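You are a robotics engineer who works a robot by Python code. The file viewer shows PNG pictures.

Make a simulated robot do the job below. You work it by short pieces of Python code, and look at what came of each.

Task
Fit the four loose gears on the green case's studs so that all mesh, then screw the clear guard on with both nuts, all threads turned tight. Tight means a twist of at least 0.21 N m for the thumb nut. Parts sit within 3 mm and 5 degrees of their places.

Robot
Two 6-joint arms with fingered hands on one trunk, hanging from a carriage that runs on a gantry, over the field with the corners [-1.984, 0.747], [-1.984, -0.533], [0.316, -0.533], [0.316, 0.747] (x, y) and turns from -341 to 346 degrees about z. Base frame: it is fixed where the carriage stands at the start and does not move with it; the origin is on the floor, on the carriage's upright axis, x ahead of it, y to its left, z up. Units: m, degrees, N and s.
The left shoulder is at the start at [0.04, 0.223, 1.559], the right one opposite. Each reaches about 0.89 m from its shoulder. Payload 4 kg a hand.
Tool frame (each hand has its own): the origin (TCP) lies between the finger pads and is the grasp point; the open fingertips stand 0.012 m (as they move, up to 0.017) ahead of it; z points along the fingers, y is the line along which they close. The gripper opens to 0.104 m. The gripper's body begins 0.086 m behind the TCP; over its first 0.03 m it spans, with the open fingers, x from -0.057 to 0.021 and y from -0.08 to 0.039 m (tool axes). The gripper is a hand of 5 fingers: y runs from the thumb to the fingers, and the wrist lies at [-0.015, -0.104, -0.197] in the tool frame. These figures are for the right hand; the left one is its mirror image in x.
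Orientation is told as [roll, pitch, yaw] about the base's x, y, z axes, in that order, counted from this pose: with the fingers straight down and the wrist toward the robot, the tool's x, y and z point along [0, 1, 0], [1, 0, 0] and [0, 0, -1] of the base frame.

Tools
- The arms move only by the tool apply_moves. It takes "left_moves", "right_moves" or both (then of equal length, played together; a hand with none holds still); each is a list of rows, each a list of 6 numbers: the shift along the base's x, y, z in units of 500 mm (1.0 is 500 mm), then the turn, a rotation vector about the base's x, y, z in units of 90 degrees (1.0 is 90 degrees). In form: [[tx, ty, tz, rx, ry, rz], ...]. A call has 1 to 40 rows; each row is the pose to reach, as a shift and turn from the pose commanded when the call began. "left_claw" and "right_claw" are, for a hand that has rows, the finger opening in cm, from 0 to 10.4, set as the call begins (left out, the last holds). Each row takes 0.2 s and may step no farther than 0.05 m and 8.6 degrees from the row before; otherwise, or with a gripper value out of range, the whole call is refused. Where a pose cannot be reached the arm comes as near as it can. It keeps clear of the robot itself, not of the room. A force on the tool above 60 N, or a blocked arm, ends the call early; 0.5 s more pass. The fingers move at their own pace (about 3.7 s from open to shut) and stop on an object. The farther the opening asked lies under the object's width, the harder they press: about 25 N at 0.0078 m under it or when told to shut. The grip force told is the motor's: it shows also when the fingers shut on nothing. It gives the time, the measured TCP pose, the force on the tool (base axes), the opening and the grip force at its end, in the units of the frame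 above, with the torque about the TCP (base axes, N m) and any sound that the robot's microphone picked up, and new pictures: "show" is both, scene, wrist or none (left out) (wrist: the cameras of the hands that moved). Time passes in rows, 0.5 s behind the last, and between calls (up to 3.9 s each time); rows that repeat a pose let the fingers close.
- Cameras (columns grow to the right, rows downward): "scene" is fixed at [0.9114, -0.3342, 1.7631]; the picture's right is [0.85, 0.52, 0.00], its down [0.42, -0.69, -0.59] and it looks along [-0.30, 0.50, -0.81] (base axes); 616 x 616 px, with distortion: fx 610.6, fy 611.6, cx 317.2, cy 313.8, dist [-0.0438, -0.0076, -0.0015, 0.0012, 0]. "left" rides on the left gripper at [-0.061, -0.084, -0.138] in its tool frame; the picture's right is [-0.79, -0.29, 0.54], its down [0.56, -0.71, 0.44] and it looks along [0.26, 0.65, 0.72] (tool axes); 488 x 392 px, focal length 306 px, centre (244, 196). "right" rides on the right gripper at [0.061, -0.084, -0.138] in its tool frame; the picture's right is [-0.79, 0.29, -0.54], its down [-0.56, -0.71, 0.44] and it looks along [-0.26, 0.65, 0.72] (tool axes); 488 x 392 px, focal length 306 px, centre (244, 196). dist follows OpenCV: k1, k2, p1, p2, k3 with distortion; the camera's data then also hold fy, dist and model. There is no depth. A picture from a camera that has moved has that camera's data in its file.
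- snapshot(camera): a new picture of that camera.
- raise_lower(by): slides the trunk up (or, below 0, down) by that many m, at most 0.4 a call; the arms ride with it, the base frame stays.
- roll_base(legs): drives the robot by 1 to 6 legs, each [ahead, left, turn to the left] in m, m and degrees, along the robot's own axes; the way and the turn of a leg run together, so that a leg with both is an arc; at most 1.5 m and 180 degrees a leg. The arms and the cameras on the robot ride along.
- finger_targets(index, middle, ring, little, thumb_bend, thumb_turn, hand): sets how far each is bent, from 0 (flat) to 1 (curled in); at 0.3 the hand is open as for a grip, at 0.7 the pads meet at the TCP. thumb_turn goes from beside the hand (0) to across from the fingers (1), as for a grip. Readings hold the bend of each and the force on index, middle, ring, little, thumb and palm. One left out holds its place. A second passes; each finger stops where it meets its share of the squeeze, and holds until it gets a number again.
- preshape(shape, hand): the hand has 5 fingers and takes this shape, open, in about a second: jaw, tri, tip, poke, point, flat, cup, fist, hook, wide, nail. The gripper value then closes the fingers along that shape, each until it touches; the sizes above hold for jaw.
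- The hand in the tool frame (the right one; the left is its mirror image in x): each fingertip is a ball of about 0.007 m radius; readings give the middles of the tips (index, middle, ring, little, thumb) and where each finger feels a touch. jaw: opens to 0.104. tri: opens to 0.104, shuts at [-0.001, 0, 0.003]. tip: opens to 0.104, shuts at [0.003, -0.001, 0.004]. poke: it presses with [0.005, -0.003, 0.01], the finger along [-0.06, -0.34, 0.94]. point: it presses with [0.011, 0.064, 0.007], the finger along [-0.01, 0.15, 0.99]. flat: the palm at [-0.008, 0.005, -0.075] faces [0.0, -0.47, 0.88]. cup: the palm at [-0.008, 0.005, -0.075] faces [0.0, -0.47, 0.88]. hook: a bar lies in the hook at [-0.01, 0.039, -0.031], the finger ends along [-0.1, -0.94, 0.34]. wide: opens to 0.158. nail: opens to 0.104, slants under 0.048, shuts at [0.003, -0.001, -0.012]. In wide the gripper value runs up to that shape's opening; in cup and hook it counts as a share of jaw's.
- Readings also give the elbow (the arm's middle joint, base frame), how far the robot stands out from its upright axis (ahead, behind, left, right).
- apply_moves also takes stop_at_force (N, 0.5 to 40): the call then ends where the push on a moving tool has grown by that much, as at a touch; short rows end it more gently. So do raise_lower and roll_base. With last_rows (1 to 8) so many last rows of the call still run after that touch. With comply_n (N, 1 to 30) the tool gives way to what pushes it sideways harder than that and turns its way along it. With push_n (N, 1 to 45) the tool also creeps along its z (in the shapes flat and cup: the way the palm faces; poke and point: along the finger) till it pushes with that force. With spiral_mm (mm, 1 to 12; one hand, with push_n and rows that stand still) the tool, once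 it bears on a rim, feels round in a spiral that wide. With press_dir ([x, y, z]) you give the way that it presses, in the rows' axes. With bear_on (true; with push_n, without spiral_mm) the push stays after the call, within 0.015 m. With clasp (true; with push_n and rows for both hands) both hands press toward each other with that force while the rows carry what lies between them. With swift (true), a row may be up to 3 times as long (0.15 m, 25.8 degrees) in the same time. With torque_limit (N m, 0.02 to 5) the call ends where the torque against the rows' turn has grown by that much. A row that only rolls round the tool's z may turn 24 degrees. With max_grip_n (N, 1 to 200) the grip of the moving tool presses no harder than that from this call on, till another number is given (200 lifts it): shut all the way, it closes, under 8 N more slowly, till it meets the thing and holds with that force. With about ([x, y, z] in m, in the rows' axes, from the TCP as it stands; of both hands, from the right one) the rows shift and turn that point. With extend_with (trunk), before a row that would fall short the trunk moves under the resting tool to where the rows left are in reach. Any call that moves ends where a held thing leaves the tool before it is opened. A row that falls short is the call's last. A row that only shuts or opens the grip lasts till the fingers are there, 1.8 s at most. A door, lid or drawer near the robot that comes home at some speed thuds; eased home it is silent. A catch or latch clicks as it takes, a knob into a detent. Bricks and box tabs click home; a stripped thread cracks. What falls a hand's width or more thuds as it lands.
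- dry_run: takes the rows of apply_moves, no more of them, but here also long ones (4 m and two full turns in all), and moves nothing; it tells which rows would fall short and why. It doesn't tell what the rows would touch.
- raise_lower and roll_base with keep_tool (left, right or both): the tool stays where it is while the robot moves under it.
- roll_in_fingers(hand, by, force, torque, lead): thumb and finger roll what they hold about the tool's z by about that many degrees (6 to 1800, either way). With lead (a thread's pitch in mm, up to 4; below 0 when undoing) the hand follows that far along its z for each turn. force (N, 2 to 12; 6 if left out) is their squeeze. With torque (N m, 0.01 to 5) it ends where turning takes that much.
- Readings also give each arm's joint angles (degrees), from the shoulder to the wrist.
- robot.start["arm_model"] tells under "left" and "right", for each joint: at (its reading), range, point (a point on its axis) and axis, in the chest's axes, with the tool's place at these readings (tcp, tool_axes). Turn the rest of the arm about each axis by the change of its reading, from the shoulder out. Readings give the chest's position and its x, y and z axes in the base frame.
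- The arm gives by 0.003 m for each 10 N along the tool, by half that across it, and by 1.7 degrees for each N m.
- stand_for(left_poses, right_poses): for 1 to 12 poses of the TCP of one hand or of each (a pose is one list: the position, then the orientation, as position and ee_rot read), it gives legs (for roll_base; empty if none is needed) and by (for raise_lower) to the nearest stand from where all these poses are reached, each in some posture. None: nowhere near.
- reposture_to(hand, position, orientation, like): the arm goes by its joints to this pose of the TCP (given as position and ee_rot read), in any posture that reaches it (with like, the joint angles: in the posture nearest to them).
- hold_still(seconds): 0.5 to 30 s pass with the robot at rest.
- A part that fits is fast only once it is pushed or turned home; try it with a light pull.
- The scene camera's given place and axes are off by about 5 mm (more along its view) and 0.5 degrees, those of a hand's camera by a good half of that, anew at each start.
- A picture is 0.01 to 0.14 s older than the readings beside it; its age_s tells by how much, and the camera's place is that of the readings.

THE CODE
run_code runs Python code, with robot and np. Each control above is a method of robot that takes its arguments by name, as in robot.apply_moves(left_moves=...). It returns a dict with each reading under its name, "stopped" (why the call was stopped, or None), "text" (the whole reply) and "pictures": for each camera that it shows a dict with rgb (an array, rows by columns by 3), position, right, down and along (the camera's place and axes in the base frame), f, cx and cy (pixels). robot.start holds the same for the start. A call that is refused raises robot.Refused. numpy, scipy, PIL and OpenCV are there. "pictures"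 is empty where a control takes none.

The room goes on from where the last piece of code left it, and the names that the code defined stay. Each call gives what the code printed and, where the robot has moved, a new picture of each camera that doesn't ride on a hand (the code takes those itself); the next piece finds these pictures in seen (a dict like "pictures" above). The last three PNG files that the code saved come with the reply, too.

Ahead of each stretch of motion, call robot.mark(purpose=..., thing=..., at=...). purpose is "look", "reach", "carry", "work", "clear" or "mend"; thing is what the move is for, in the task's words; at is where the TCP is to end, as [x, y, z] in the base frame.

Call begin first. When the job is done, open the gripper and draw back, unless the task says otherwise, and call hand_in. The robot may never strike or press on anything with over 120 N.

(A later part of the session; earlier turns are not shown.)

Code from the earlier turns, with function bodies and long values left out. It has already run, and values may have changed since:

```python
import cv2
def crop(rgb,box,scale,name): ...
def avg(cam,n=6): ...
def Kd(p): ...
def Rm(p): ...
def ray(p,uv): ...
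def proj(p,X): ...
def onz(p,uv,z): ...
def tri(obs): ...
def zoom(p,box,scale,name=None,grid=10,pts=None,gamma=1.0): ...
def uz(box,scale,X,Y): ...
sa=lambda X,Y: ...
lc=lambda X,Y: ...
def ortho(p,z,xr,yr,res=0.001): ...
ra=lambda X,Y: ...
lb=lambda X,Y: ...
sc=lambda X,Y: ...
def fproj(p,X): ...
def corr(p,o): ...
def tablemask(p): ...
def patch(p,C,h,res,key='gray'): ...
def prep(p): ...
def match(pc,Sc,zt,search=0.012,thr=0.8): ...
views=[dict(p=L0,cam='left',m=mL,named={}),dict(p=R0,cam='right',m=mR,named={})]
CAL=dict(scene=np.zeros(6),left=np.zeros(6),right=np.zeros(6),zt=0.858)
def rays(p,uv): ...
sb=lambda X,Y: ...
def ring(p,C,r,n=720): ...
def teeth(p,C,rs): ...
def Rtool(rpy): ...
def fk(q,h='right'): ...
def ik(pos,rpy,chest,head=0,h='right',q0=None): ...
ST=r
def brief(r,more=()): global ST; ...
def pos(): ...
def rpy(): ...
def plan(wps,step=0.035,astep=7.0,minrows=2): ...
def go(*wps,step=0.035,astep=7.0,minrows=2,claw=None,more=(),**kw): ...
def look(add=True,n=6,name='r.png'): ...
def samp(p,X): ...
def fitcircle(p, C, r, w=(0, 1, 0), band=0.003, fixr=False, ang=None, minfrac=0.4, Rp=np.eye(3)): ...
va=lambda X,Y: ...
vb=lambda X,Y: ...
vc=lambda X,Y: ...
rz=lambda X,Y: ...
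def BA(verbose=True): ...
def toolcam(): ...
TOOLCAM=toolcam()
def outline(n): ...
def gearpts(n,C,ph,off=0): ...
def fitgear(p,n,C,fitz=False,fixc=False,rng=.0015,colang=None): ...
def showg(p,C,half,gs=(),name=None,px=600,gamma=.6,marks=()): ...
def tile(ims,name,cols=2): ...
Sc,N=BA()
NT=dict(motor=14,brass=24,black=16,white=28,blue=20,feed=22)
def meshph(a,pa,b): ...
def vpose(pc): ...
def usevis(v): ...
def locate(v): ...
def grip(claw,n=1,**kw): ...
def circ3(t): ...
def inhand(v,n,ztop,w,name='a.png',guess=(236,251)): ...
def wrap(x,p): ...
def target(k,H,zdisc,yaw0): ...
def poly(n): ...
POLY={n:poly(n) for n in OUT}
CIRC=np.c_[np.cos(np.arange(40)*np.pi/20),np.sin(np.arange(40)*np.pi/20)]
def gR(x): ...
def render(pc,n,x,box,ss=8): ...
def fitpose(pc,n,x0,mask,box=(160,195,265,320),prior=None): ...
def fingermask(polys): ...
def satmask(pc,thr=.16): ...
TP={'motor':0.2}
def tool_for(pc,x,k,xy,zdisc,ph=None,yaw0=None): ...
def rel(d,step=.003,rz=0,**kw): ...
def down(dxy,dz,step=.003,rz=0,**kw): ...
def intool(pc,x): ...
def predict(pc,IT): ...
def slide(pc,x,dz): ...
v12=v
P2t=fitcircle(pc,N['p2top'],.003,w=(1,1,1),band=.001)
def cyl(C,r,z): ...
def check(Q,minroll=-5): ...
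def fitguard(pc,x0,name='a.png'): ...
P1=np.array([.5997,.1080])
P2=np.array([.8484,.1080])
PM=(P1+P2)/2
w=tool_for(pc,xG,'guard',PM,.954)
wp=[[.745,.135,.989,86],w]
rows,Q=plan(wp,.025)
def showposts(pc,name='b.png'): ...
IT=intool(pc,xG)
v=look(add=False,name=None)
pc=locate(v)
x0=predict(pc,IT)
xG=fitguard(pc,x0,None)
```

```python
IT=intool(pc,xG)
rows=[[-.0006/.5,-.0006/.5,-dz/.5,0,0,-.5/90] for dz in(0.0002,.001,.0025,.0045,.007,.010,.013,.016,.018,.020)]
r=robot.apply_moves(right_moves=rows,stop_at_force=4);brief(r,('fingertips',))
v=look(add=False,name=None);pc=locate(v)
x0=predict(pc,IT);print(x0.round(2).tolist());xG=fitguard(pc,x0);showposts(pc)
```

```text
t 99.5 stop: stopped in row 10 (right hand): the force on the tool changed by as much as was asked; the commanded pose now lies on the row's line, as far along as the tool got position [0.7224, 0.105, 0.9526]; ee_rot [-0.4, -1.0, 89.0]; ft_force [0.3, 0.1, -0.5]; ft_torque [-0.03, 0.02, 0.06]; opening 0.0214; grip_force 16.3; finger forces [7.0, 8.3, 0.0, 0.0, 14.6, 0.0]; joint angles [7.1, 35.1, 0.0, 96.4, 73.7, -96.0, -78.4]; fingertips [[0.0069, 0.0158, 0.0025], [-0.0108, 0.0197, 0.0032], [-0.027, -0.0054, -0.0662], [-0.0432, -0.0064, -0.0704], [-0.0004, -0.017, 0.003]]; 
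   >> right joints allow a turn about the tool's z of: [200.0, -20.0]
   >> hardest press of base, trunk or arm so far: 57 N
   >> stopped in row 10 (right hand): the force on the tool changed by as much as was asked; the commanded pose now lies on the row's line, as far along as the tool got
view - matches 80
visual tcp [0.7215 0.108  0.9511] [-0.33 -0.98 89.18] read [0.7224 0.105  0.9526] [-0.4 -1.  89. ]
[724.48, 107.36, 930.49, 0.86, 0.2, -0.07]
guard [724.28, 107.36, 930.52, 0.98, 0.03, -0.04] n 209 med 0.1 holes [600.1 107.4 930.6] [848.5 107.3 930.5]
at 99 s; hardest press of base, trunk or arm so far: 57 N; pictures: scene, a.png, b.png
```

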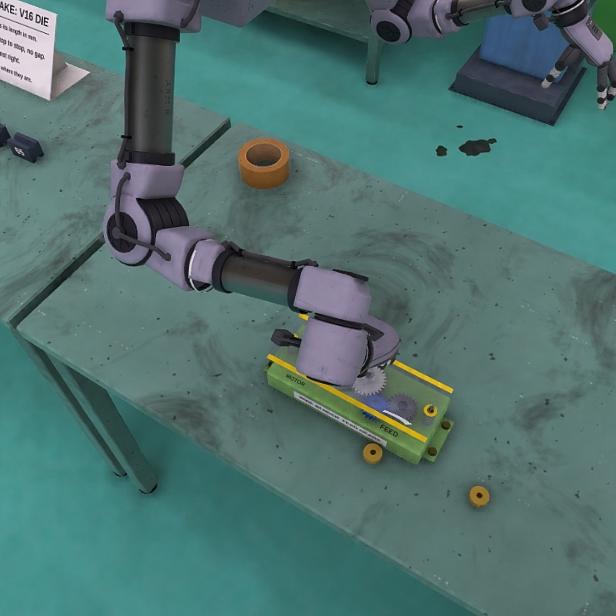

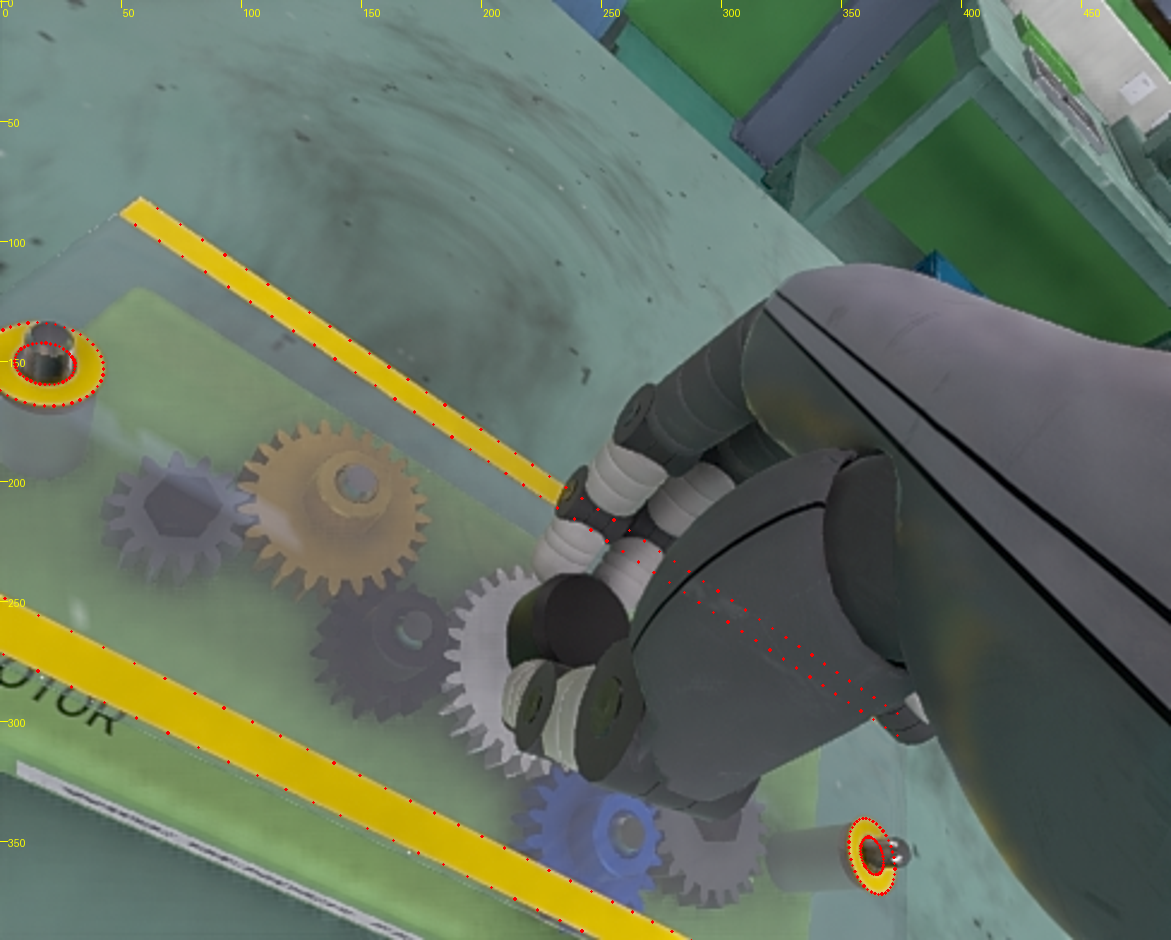

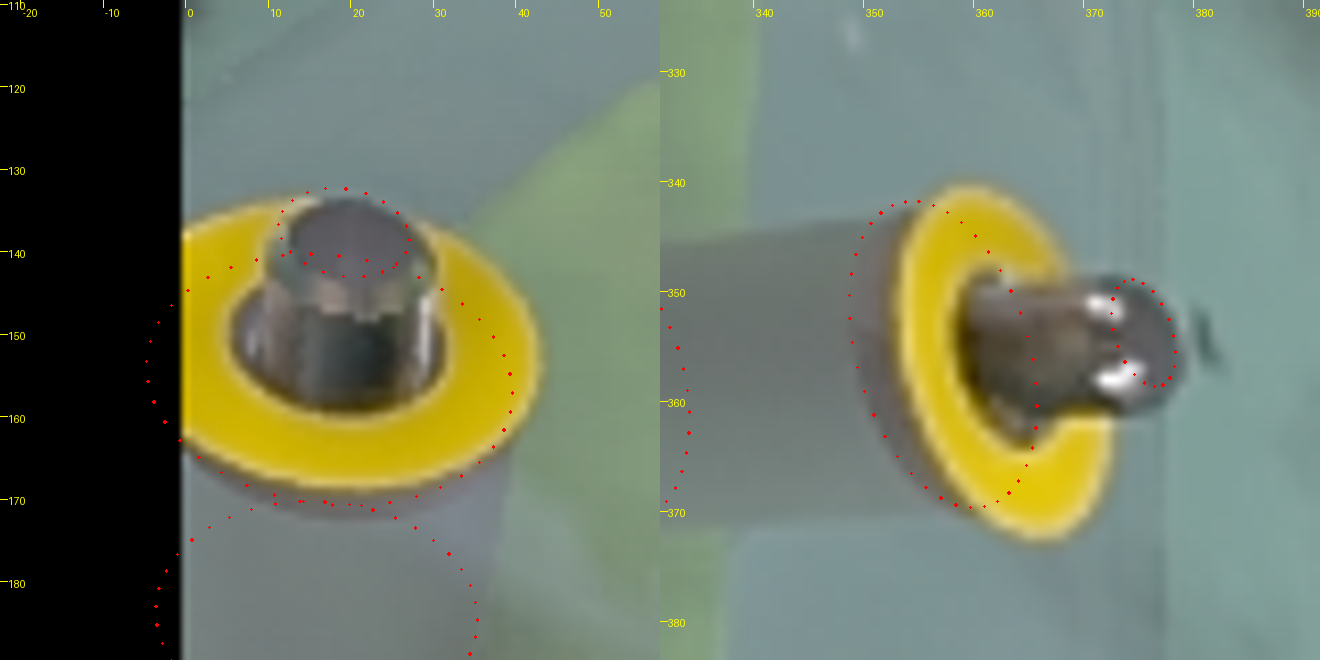

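```python
views.append(v);v['named']=dict(p1top=(19.9,138.2),p2top=(375.4,354.6))
v12['named'].update(p1top=fproj(v12['pc'],N['p1top']+[-.0001,0,0])[0])
views[14]['named'].update(p2top=fproj(views[14]['pc'],P2t[0])[0])
for j in(14,15):
    c=fitcircle(views[j]['pc'],N['nutB'],.004,(1,0,0),band=.002);print(c);views[j]['named']['nutB']=fproj(views[j]['pc'],c[0])[0]
p0=pos();a0=rpy()
robot.mark(purpose='clear',thing='clear guard',at=[p0[0],p0[1],.985])
grip(3.8,n=2)
ST['right_position']=p0;ST['right_ee_rot']=a0
robot.mark(purpose='reach',thing='thumb nut',at=[.966,.048,.864])
go([p0[0],p0[1],.978,*a0],[.79,.09,.992,55],[.90,.06,.975,0],step=.035,astep=7.5,claw=4.4)
v=look();pc=locate(v)
import copy,time;OLD=copy.deepcopy((CAL,N));t_=time.time()
Sc,N=BA();print(time.time()-t_)
```

```text
(array([0.96605965, 0.05148168, 0.8678181 ]), np.float64(0.0038087229140280807), 83, 0.13)
(array([0.96616589, 0.05124748, 0.8678181 ]), np.float64(0.003854230200408136), 76, 0.15)
t 101.0 stop: None position [0.7224, 0.105, 0.9526]; ee_rot [-0.4, -1.0, 89.0]; ft_force [-0.9, -0.2, -0.1]; ft_torque [-0.02, 0.03, -0.01]; opening 0.0392; grip_force 0.1; finger forces [0.0, 0.1, 0.0, 0.0, 0.0, 0.0]; joint angles [7.0, 35.1, 0.0, 96.4, 73.8, -96.0, -78.4]; fingertips [[0.0074, 0.0257, 0.0034], [-0.0105, 0.0256, 0.0043], [-0.026, -0.0074, -0.0558], [-0.042, -0.0099, -0.062], [-0.0003, -0.0269, 0.003]]; 
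   >> left_mean force: [0.2, -0.17, 0.02]
   >> right_mean force: [0.16, 0.2, -0.18]
   >> right joints allow a turn about the tool's z of: [200.0, -20.0]
   >> hardest press of base, trunk or arm so far: 57 N
t 105.0 stop: None position [0.8995, 0.0566, 0.9741]; ee_rot [0.0, 0.1, -0.4]; ft_force [1.2, -0.2, -0.7]; ft_torque [-0.01, 0.01, 0.02]; opening 0.0436; grip_force 0.1; finger forces [0.0, 0.0, 0.1, 0.0, 0.1, 0.1]; joint angles [20.7, 19.3, 0.0, 83.0, 19.4, -67.2, -1.3]; 
   >> right joints allow a turn about the tool's z of: [120.0, -70.0]
   >> hardest press of base, trunk or arm so far: 57 N
view 18 matches 55
visual tcp [0.9001 0.058  0.9744] [-0.03  0.1  -0.27] read [0.8995 0.0566 0.9741] [ 0.   0.1 -0.4]
tips [[-0.3, 0.6], [-0.0, 0.4]]
14 right 55 med 0.34 pose [ 0.  -0.9  0.1] [ 0.08 -0.01 -0.02] {}
15 right 60 med 0.39 pose [-0.1  0.7  0.4] [ 0.05  0.08 -0.  ] {}
16 right 25 med 0.64 pose [0.1 0.1 0.9] [-0.25 -0.12 -0.07] {}
17 right 80 med 0.63 pose [ 0.1 -0.3 -0.2] [-0.04 -0.11  0.05] {}
18 right 55 med 0.39 pose [-0.1 -0.8 -0.7] [ 0.09  0.02 -0.01] {}
scene [-0.1  7.2  1.1] [-0.32  0.35 -0.12] +- [0.7 0.7 1. ]
left [ 2.6 -0.1  0.1] [ 0.14  0.1  -0.11] +- [0.8 0.7 0.9]
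right [1.4 0.2 2.2] [-0.11  0.06  0.08] +- [0.4 0.4 0.7]
zt 0.8497 0.0008
black [0.5445 0.212  0.8722]; blue [0.5317 0.0755 0.8724]; feed [0.8063 0.1031 0.9097]; g1 [0.7732 0.3726 0.8548]; g2 [0.9787 0.234  0.855 ]; motor [0.6364 0.1045 0.9101]; nutA [0.7978 0.0288 0.8665]; nutB [0.9665 0.0507 0.8665]; p1top [0.6013 0.1069 0.9397]; p2sh [0.8488 0.1072 0.924 ]; p2top [0.8489 0.1071 0.9394]; s1b [0.6666 0.1281 0.8942]; s1top [0.6664 0.1281 0.9212]; s2b [0.6963 0.1011 0.8946]; s2top [0.696  0.1014 0.9211]; s3b [0.7372 0.1179 0.8951]; s3top [0.7373 0.1179 0.9213]; s4b [0.7697 0.082  0.8945]; s4top [0.7695 0.0821 0.9214]
4.518126964569092
at 105 s; hardest press of base, trunk or arm so far: 57 N; pictures: scene, r.png
```

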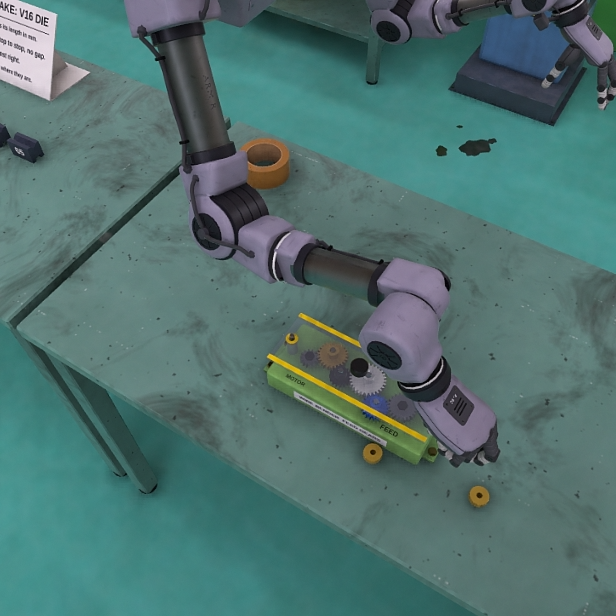

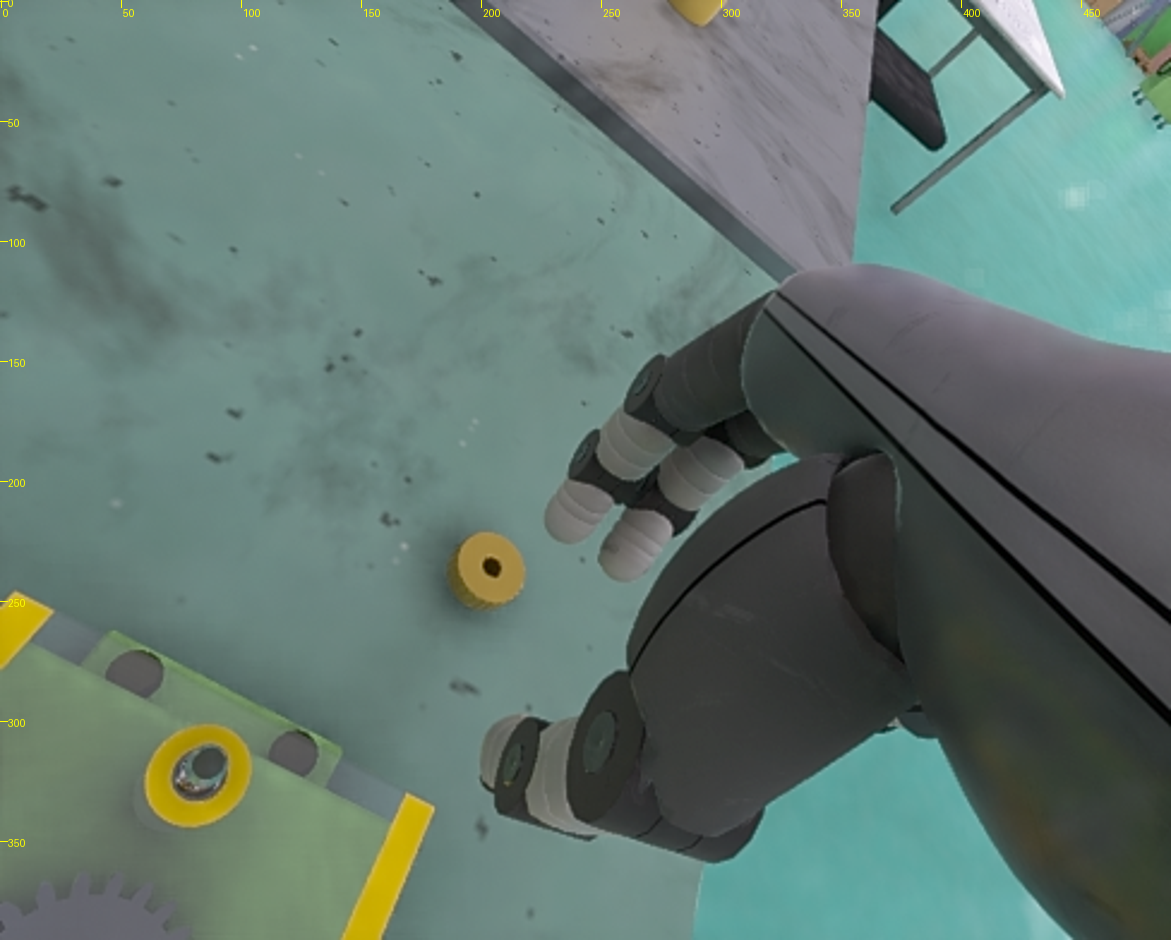

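```python
tc=corr(TOOLCAM,CAL['right']);pc=locate(views[18])
print(fitcircle(pc,N['p2top'],.003,(1,1,1),band=.001),fitcircle(pc,np.r_[N['p2top'][:2],.929],.010,(-1,0,1)))
NB=fitcircle(pc,N['nutB'],.004,(1,0,0),band=.002);print(NB)
p0=pos();a0=rpy()
r=robot.preshape(shape='tip',hand='right');brief(r,('fingertips',))
ST['right_position']=p0;ST['right_ee_rot']=a0
NUT=np.array([.0036,0,0])
g=np.r_[NB[0][:2],.8645]-Rtool([0,0,-12])@NUT
wp=[[g[0]-.008,g[1]+.001,.925,-11],[g[0],g[1],.884,-12]]
rows,Q=plan(wp+[[*g,-12]],.02);print(check(Q)[-1].round(0),robot.dry_run(right_moves=rows)['text'])
go(*wp,step=.018,claw=4.2,more=('fingertips',))
v=look();pc=locate(v)
NB=fitcircle(pc,N['nutB'],.004,(1,0,0),band=.002);print(NB)
```

```text
visual tcp [0.8991 0.0581 0.9746] [-0.05  0.13 -0.26] read [0.8995 0.0566 0.9741] [ 0.   0.1 -0.4]
(array([0.84906043, 0.10694495, 0.93944994]), np.float64(0.0030531160210773537), 88, 0.07) (array([0.84837349, 0.10661038, 0.929     ]), np.float64(0.009939891667252298), 90, 0.0)
(array([0.9663526 , 0.05047417, 0.86650561]), np.float64(0.0040079586999084765), 80, 0.15)
t 105.9 stop: None position [0.8994, 0.0568, 0.9744]; ee_rot [-0.1, 0.1, -0.2]; ft_force [0.2, -0.1, -0.2]; ft_torque [0.02, 0.03, -0.01]; opening 0.0953; grip_force 0.1; finger forces [0.0, 0.0, 0.1, 0.0, 0.0, 0.0]; joint angles [20.6, 19.3, 0.0, 83.1, 19.3, -67.1, -1.4]; fingertips [[0.0105, 0.0567, 0.0025], [-0.0097, -0.0036, -0.0451], [-0.026, -0.0074, -0.0558], [-0.042, -0.0099, -0.062], [0.0003, -0.0591, 0.0019]]; 
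   >> hardest press of base, trunk or arm so far: 57 N
[ 42.  11.   0.  29.   7. -34.   4.] every row is in reach
right fingertips at the last pose, as now bent (base frame): [[1.026, 0.044, 0.862], [0.96, 0.036, 0.911], [0.954, 0.021, 0.921], [0.948, 0.006, 0.927], [0.909, 0.058, 0.864]]
t 108.5 stop: None position [0.9657, 0.0453, 0.8854]; ee_rot [-0.4, -0.1, -11.9]; ft_force [0.0, 0.5, 0.6]; ft_torque [0.01, 0.03, 0.03]; opening 0.043; grip_force 0.1; finger forces [0.1, 0.0, 0.0, 0.0, 0.0, 0.0]; joint angles [37.8, 12.2, 0.0, 39.4, 6.7, -41.0, 4.5]; fingertips [[0.0077, 0.0268, 0.0048], [-0.0104, -0.004, -0.0471], [-0.026, -0.0074, -0.0558], [-0.042, -0.0099, -0.062], [0.0006, -0.0296, 0.0032]]; 
   >> right joints allow a turn about the tool's z of: [40.0, -20.0]
   >> hardest press of base, trunk or arm so far: 57 N
view 19 matches 38
visual tcp [0.9655 0.0463 0.884 ] [ -0.42  -0.11 -11.78] read [0.9657 0.0453 0.8854] [ -0.4  -0.1 -11.9]
(array([0.96661602, 0.05094643, 0.86650561]), np.float64(0.004117935701265835), 90, 0.05)
at 108 s; hardest press of base, trunk or arm so far: 57 N; pictures: scene, r.png
```

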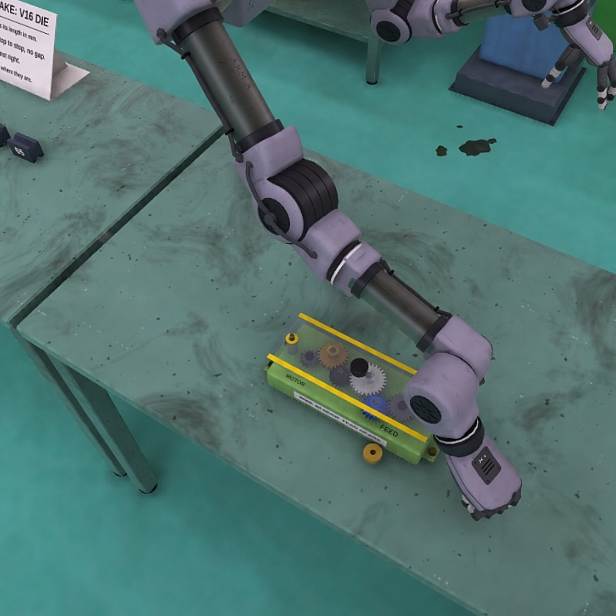

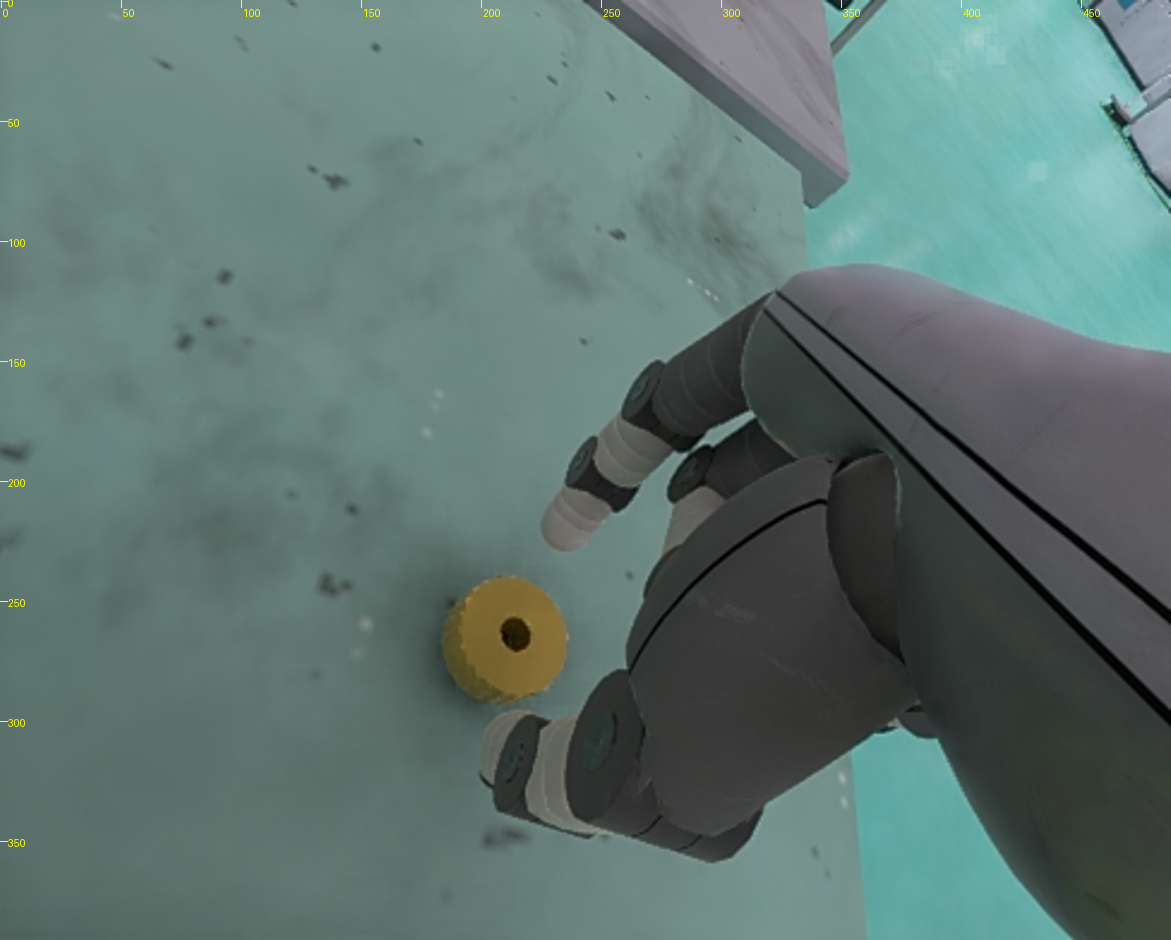

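```python
v19=v
NUT=np.array([.0036,-.0005,0])
g=np.r_[NB[0][:2],.8641]-Rtool([0,0,-12])@NUT
go([*g,-12],step=.008)
grip(0,n=2,max_grip_n=9)
v=look(add=False);pc=locate(v);vg=v
B=fitcircle(pc,NB[0],.004,(1,0,0),band=.003);print(B);print(Rtool(rpy()).T@(B[0]-pos()))
zoom(pc,(180,205,280,305),9,'a.png',gamma=.7,pts=fproj(pc,np.r_[cyl(B[0],.015,.8665),cyl(B[0],.015,.8555),cyl(B[0],.004,.8665)]))
zoom(v19['pc'],(170,220,260,310),9,'b.png',gamma=.7,pts=fproj(v19['pc'],np.r_[cyl(NB[0],.015,.8665),cyl(NB[0],.015,.8555),cyl(NB[0],.004,.8665)]))
```

```text
t 109.6 stop: None position [0.9681, 0.0466, 0.8644]; ee_rot [0.1, 0.0, -12.2]; ft_force [0.4, -0.5, 0.2]; ft_torque [0.0, -0.01, -0.01]; opening 0.043; grip_force 0.0; finger forces [0.0, 0.0, 0.1, 0.0, 0.0, 0.0]; joint angles [41.8, 11.6, 0.0, 28.6, 6.9, -34.3, 3.7]; 
   >> right joints allow a turn about the tool's z of: [30.0, -10.0]
   >> hardest press of base, trunk or arm so far: 57 N
t 111.5 stop: None position [0.9678, 0.0466, 0.8642]; ee_rot [0.1, -0.1, -12.2]; ft_force [-0.3, -0.1, 0.7]; ft_torque [-0.02, -0.01, 0.03]; opening 0.0244; grip_force 9.0; finger forces [7.6, 0.1, 0.1, 0.1, 7.6, 0.1]; joint angles [41.7, 11.6, 0.0, 28.8, 6.9, -34.3, 3.8]; fingertips [[0.0068, 0.0168, 0.0037], [-0.0099, -0.0044, -0.0536], [-0.0267, -0.0067, -0.0632], [-0.0423, -0.0102, -0.0687], [-0.0015, -0.0208, 0.0026]]; 
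   >> left_mean force: [-0.11, -0.06, -0.12]
   >> right_mean force: [-0.22, 0.09, 0.13]
   >> right joints allow a turn about the tool's z of: [30.0, -10.0]
   >> hardest press of base, trunk or arm so far: 57 N
view - matches 36
visual tcp [0.9676 0.0479 0.8648] [  0.07  -0.11 -12.23] read [0.9678 0.0466 0.8642] [  0.1  -0.1 -12.2]
(array([0.96641566, 0.05043556, 0.86650561]), np.float64(0.0041345275108240894), 90, 0.05)
[ 0.00226508 -0.00169469 -0.00174053]
at 111 s; hardest press of base, trunk or arm so far: 57 N; pictures: scene, r.png, a.png, b.png
```

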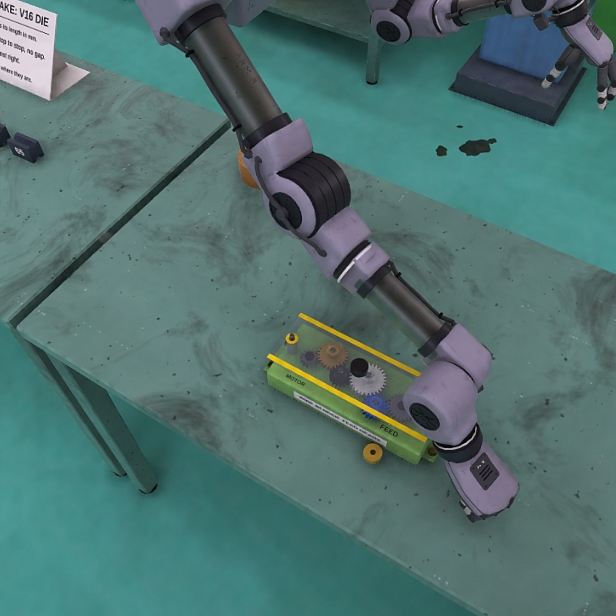

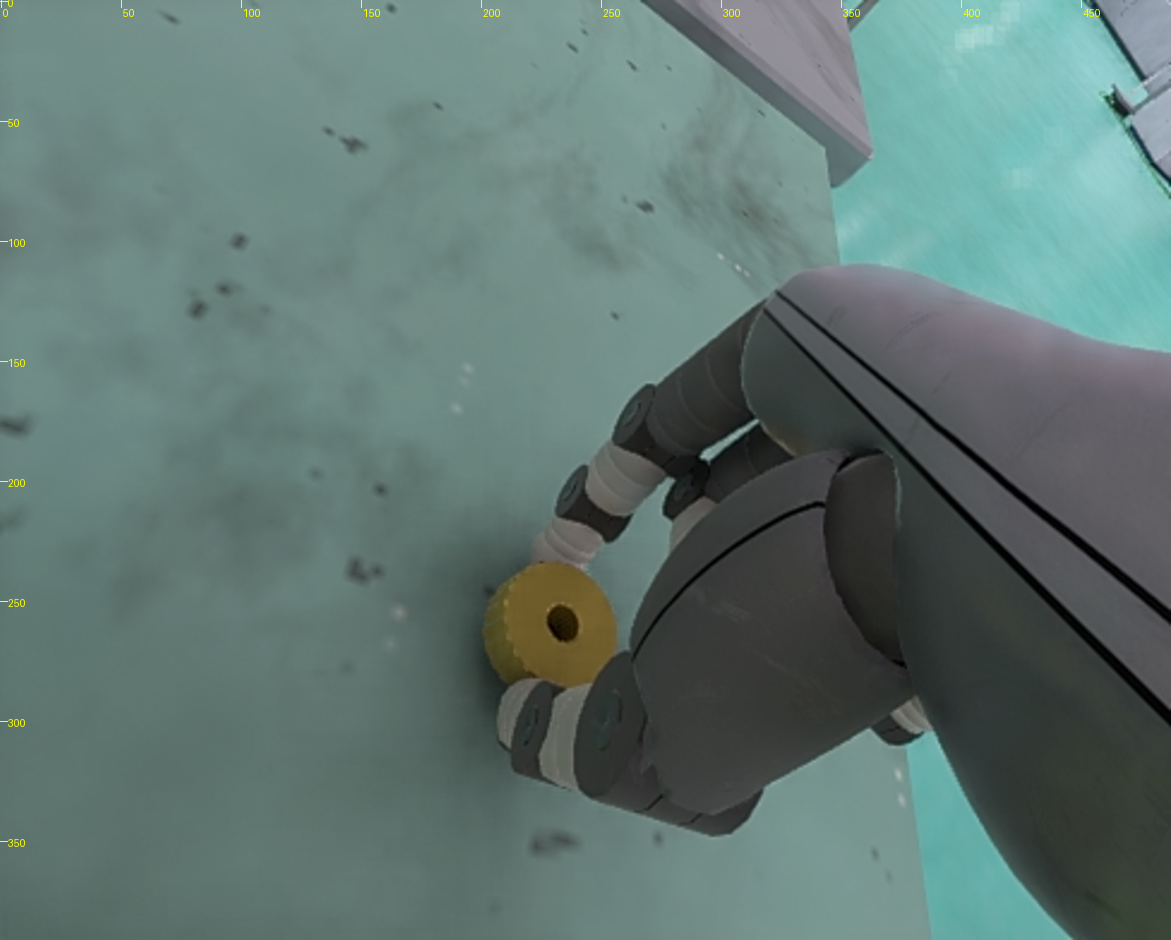

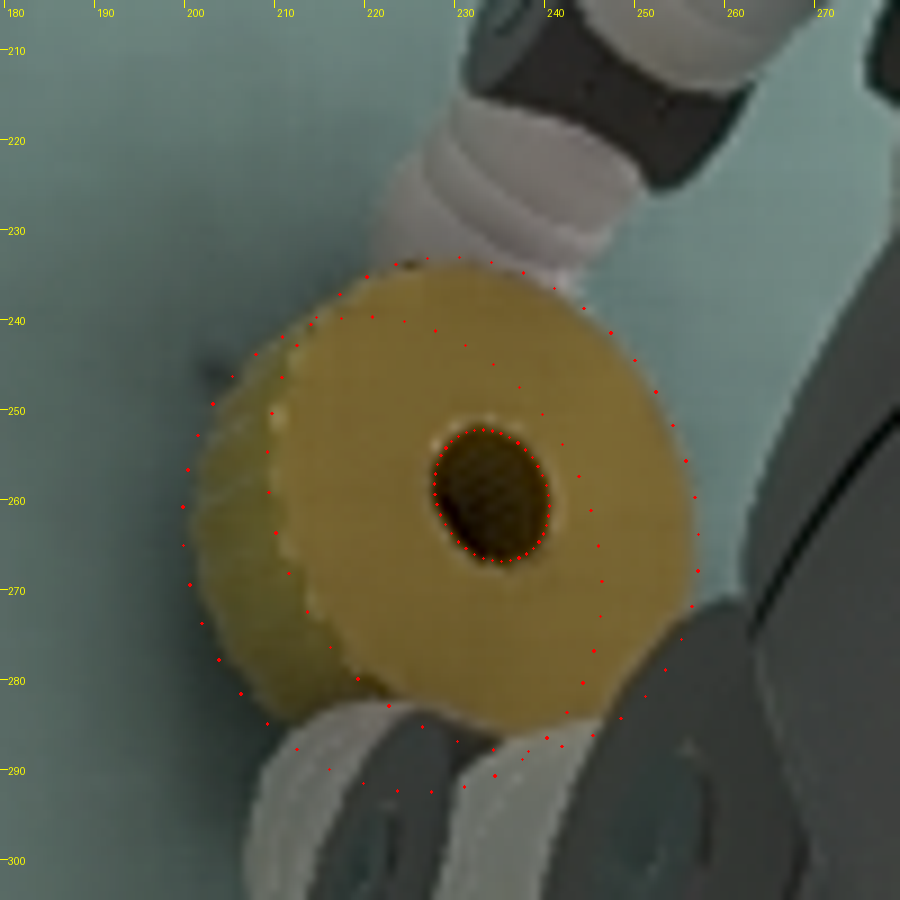

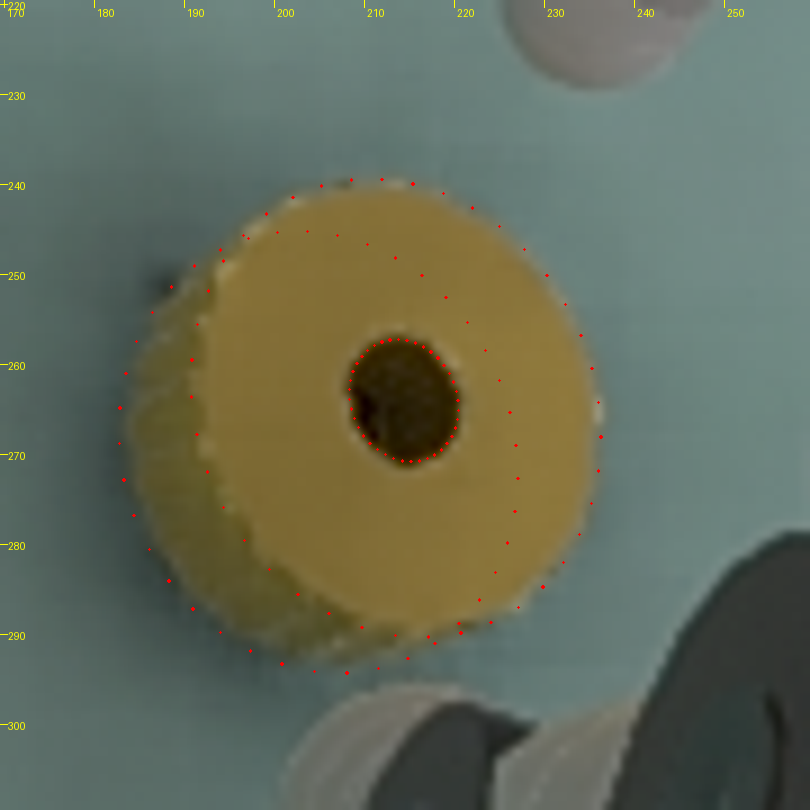

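```python
render_gear=render
def render(pc,n,x,box,ss=8):
    if n:return render_gear(pc,n,x,box,ss)
    C=x[:3]*1e-3;R=gR(np.r_[x[:5],0]);W=lambda P,z:np.c_[P,np.full(len(P),z)]@R.T+C
    px=lambda X:np.round((((fproj(pc,X)-box[:2]+.5)*ss)-.5)*16).astype(np.int32)
    L=np.zeros(((box[3]-box[1])*ss,(box[2]-box[0])*ss),np.uint8)
    cv2.fillConvexPoly(L,cv2.convexHull(np.r_[px(W(CIRC*.0147,-.0003)),px(W(CIRC*.0147,-.010))]),3,shift=4)
    cv2.fillConvexPoly(L,px(W(CIRC*.0146,0)),4,shift=4);cv2.fillConvexPoly(L,px(W(CIRC*.00405,0)),5,shift=4)
    sz=(box[2]-box[0],box[3]-box[1])
    return np.stack([cv2.GaussianBlur(cv2.resize((L==k).astype(np.float32),sz,interpolation=cv2.INTER_AREA),(0,0),.55) for k in range(8)],-1)
POLY[0]=CIRC*.0147
NM=fingermask([[(204,296),(208,285),(214,281),(226,280),(236,283),(245,282),(252,272),(259,269),(262,250),(275,225),(290,225),(290,340),(204,340)]])
def fitnut(pc,x0,name='a.png',extra=None):
    x=fitpose(pc,0,x0,NM,(180,205,280,305));C=x[:3]*1e-3;R=gR(x);W=lambda P,z:np.c_[P,np.full(len(P),z)]@R.T+C
    pts=np.r_[W(CIRC*.0147,0),W(CIRC*.0147,-.01),W(CIRC*.004,0)]
    zoom(pc,(165,205,280,320),8,name,gamma=.7,pts=fproj(pc,pts if extra is None else np.r_[pts,extra]));return x
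xn=fitnut(pc,np.r_[B[0]*1e3,0,0,0]);BIAS=xn-np.r_[B[0]*1e3,0,0,0];print(BIAS.round(2))
xn=np.r_[B[0]*1e3,0,0,0];IT=intool(pc,xn)
P1=N['p1top'][:2].copy();P2=np.array([.8490,.1070]);ZP=.9395
NT['nut']=3600;TP['nut']=0
w=tool_for(pc,xn,'nut',P2,ZP+.017+.009,yaw0=15);print(w)
robot.mark(purpose='carry',thing='thumb nut',at=[w[0],w[1],w[2]-.011])
p0=pos()
go([p0[0],p0[1],.89,-12],[.945,.06,.95,-6],[.89,.088,.972,8],w,step=.028,more=('fingertips',))
v=look(add=False);pc=locate(v)
x0=predict(pc,IT);print(x0.round(2).tolist())
xn=fitnut(pc,x0,extra=np.r_[cyl(P2,.010,.929),cyl(P2,.003,ZP)])
```

```text
pose [9.6623e+02 5.0640e+01 8.6684e+02 7.0000e-01 7.1000e-01 0.0000e+00] cost 620.6 n 2646 it 3
[-0.19  0.2   0.33  0.7   0.71  0.  ]
[ 0.85122494  0.10525253  0.96375989  0.06795759 -0.10510172 14.97377198]
t 113.8 stop: None position [0.8502, 0.1036, 0.9616]; ee_rot [-0.1, -0.2, 14.9]; ft_force [-0.3, 0.2, -0.7]; ft_torque [0.01, 0.0, 0.0]; opening 0.0244; grip_force 8.8; finger forces [8.0, 0.0, 0.1, 0.0, 8.1, 0.0]; joint angles [11.7, 19.7, 0.0, 95.0, 28.1, -70.0, -12.6]; fingertips [[0.0068, 0.0168, 0.0037], [-0.0105, -0.002, -0.0589], [-0.0268, -0.0039, -0.0667], [-0.0428, -0.0062, -0.0711], [-0.0002, -0.0207, 0.0037]]; 
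   >> right joints allow a turn about the tool's z of: [170.0, -100.0]
   >> hardest press of base, trunk or arm so far: 57 N
view - matches 55
visual tcp [0.8502 0.104  0.9617] [-0.09 -0.27 14.99] read [0.8502 0.1036 0.9616] [-0.1 -0.2 14.9]
[847.96, 105.76, 963.42, -0.11, -0.2, 27.21]
pose [8.4762e+02 1.0592e+02 9.6356e+02 1.8900e+00 7.1000e-01 2.7210e+01] cost 908.7 n 2647 it 7
at 114 s; hardest press of base, trunk or arm so far: 57 N; pictures: scene, r.png, a.png
```

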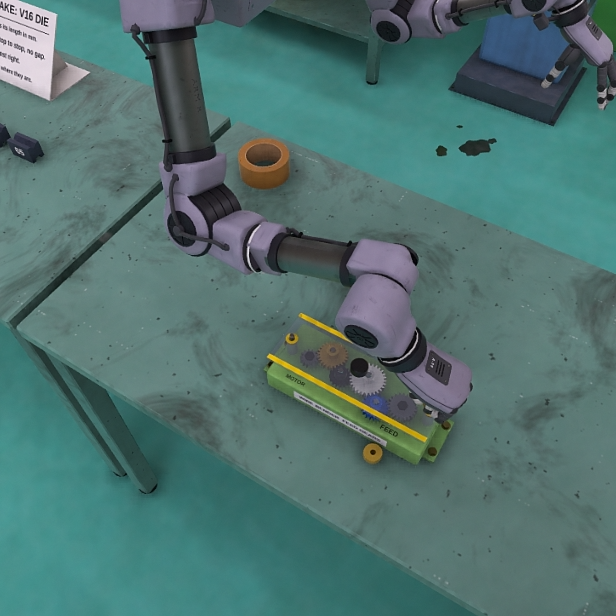

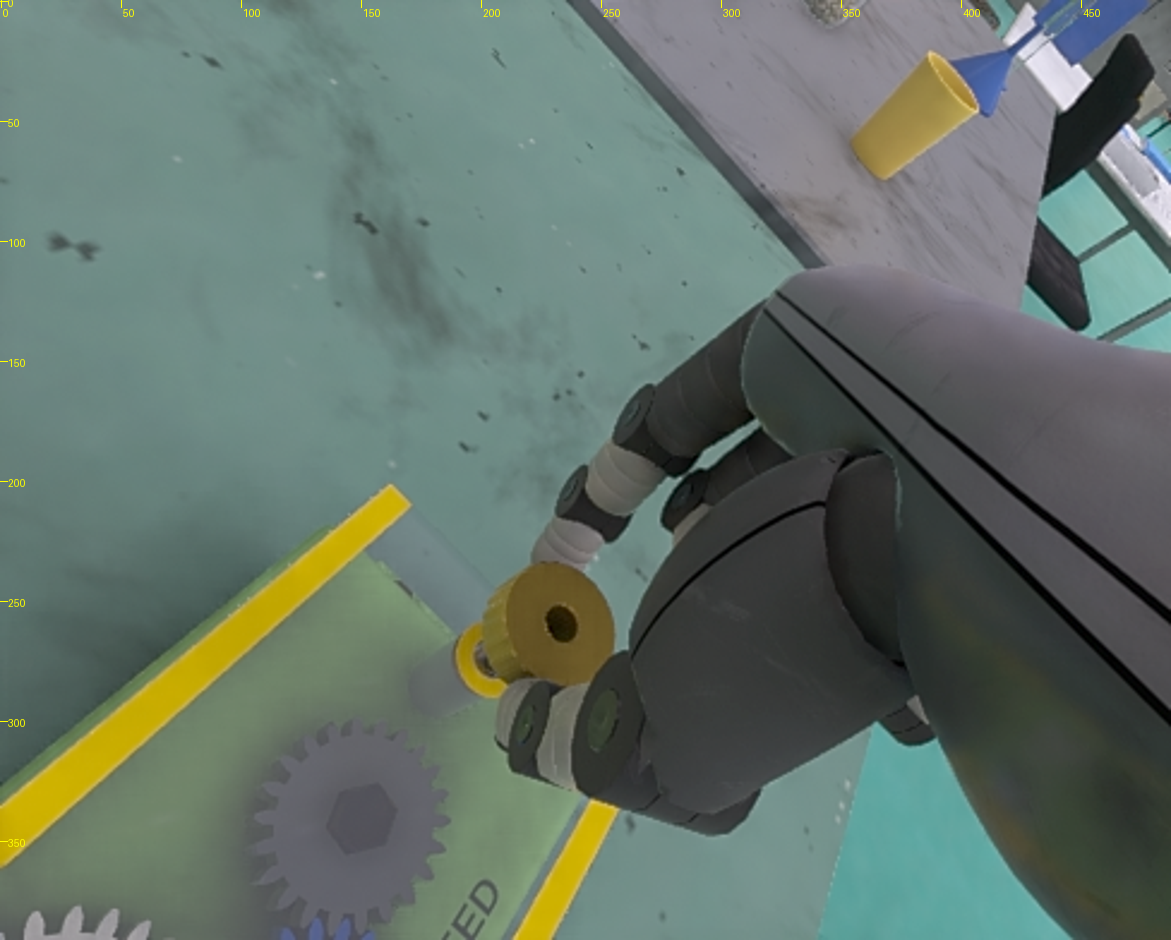

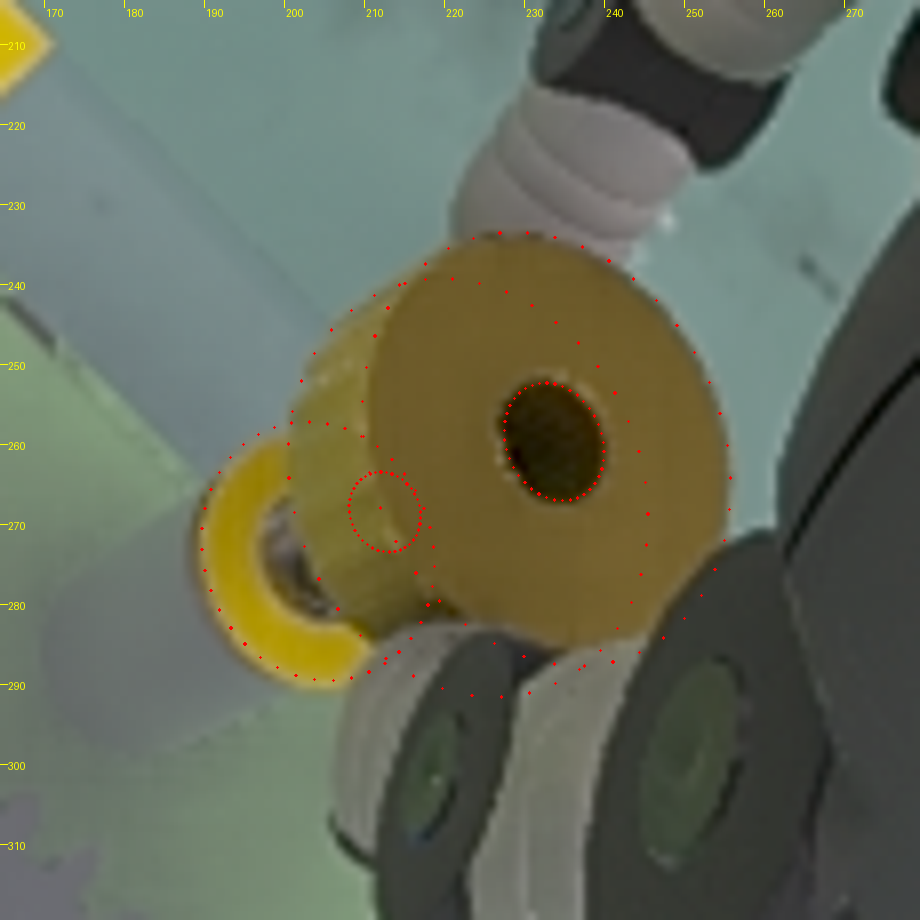

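```python
xn=xn-BIAS;IT=intool(pc,xn)
w=tool_for(pc,xn,'nut',P2,ZP+.017+.002);print(w)
go(w,step=.003,astep=2)
v=look(add=False,name=None);pc=locate(v)
x0=predict(pc,IT);print(x0.round(2).tolist())
xn=fitnut(pc,x0+BIAS,extra=np.r_[cyl(P2,.010,.929),cyl(P2,.003,ZP)])-BIAS
rg=fitcircle(pc,np.r_[P2,.929],.010,(-1,0,1),fixr=True,ang=np.arange(110,210,3.));print(rg)
d=P2-(xn[:2]+x0[:2])/2e3;print(d);assert np.linalg.norm(d)<.002
down(d,.012,step=.0012,stop_at_force=3.5)
v=look(add=False);pc=locate(v)
x0=predict(pc,IT);print(x0.round(2).tolist())
xn=fitnut(pc,x0+BIAS,extra=np.r_[cyl(P2,.010,.929),cyl(P2,.003,ZP)])-BIAS;print(xn.round(2).tolist())
```

```text
[ 0.85138276  0.10526919  0.95699757 -1.23577616  0.04311967 14.97654949]
t 114.8 stop: None position [0.853, 0.1052, 0.958]; ee_rot [-0.7, 0.1, 15.0]; ft_force [-0.6, -0.1, -0.3]; ft_torque [-0.01, -0.04, -0.01]; opening 0.0244; grip_force 8.7; finger forces [8.0, 0.0, 0.0, 0.1, 8.0, 0.0]; joint angles [12.0, 18.7, 0.0, 94.1, 26.6, -69.7, -13.4]; 
   >> right joints allow a turn about the tool's z of: [170.0, -100.0]
   >> hardest press of base, trunk or arm so far: 57 N
view - matches 52
visual tcp [0.8525 0.1059 0.9575] [-0.74  0.05 15.05] read [0.853  0.1052 0.958 ] [-0.7  0.1 15. ]
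[850.13, 107.59, 959.04, 0.47, 0.13, 27.27]
pose [8.5008e+02 1.0768e+02 9.5912e+02 1.4300e+00 6.8000e-01 2.7270e+01] cost 905.5 n 2668 it 2
(array([0.84854278, 0.10661857, 0.929     ]), 0.01, 34, 0.05)
[-0.00119776 -0.00053632]
t 118.0 stop: stopped in row 12 (right hand): the force on the tool changed by as much as was asked; the commanded pose now lies on the row's line, as far along as the tool got position [0.851, 0.1039, 0.9484]; ee_rot [-0.7, 0.1, 15.0]; ft_force [0.6, 1.4, 0.6]; ft_torque [-0.01, -0.06, 0.0]; opening 0.025; grip_force 9.3; finger forces [9.3, 0.1, 0.0, 0.0, 7.4, 0.1]; joint angles [11.5, 18.6, 0.0, 93.1, 26.7, -68.3, -13.9]; fingertips [[0.0069, 0.0176, 0.0036], [-0.0105, -0.002, -0.0589], [-0.0268, -0.0039, -0.0667], [-0.0428, -0.0062, -0.0711], [-0.0002, -0.0207, 0.0037]]; 
   >> right joints allow a turn about the tool's z of: [170.0, -100.0]
   >> hardest press of base, trunk or arm so far: 57 N
   >> stopped in row 12 (right hand): the force on the tool changed by as much as was asked; the commanded pose now lies on the row's line, as far along as the tool got
view - matches 52
visual tcp [0.8509 0.1049 0.9486] [-0.74  0.04 15.02] read [0.851  0.1039 0.9484] [-0.7  0.1 15. ]
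[848.5, 106.57, 950.09, 0.48, 0.12, 27.24]
pose [ 8.5000e+02  1.0668e+02  9.4899e+02  5.2000e-01 -4.4000e-01  2.7240e+01] cost 983.2 n 2669 it 5
[850.18, 106.48, 948.66, -0.18, -1.15, 27.24]
at 118 s; hardest press of base, trunk or arm so far: 57 N; pictures: scene, r.png, a.png
```

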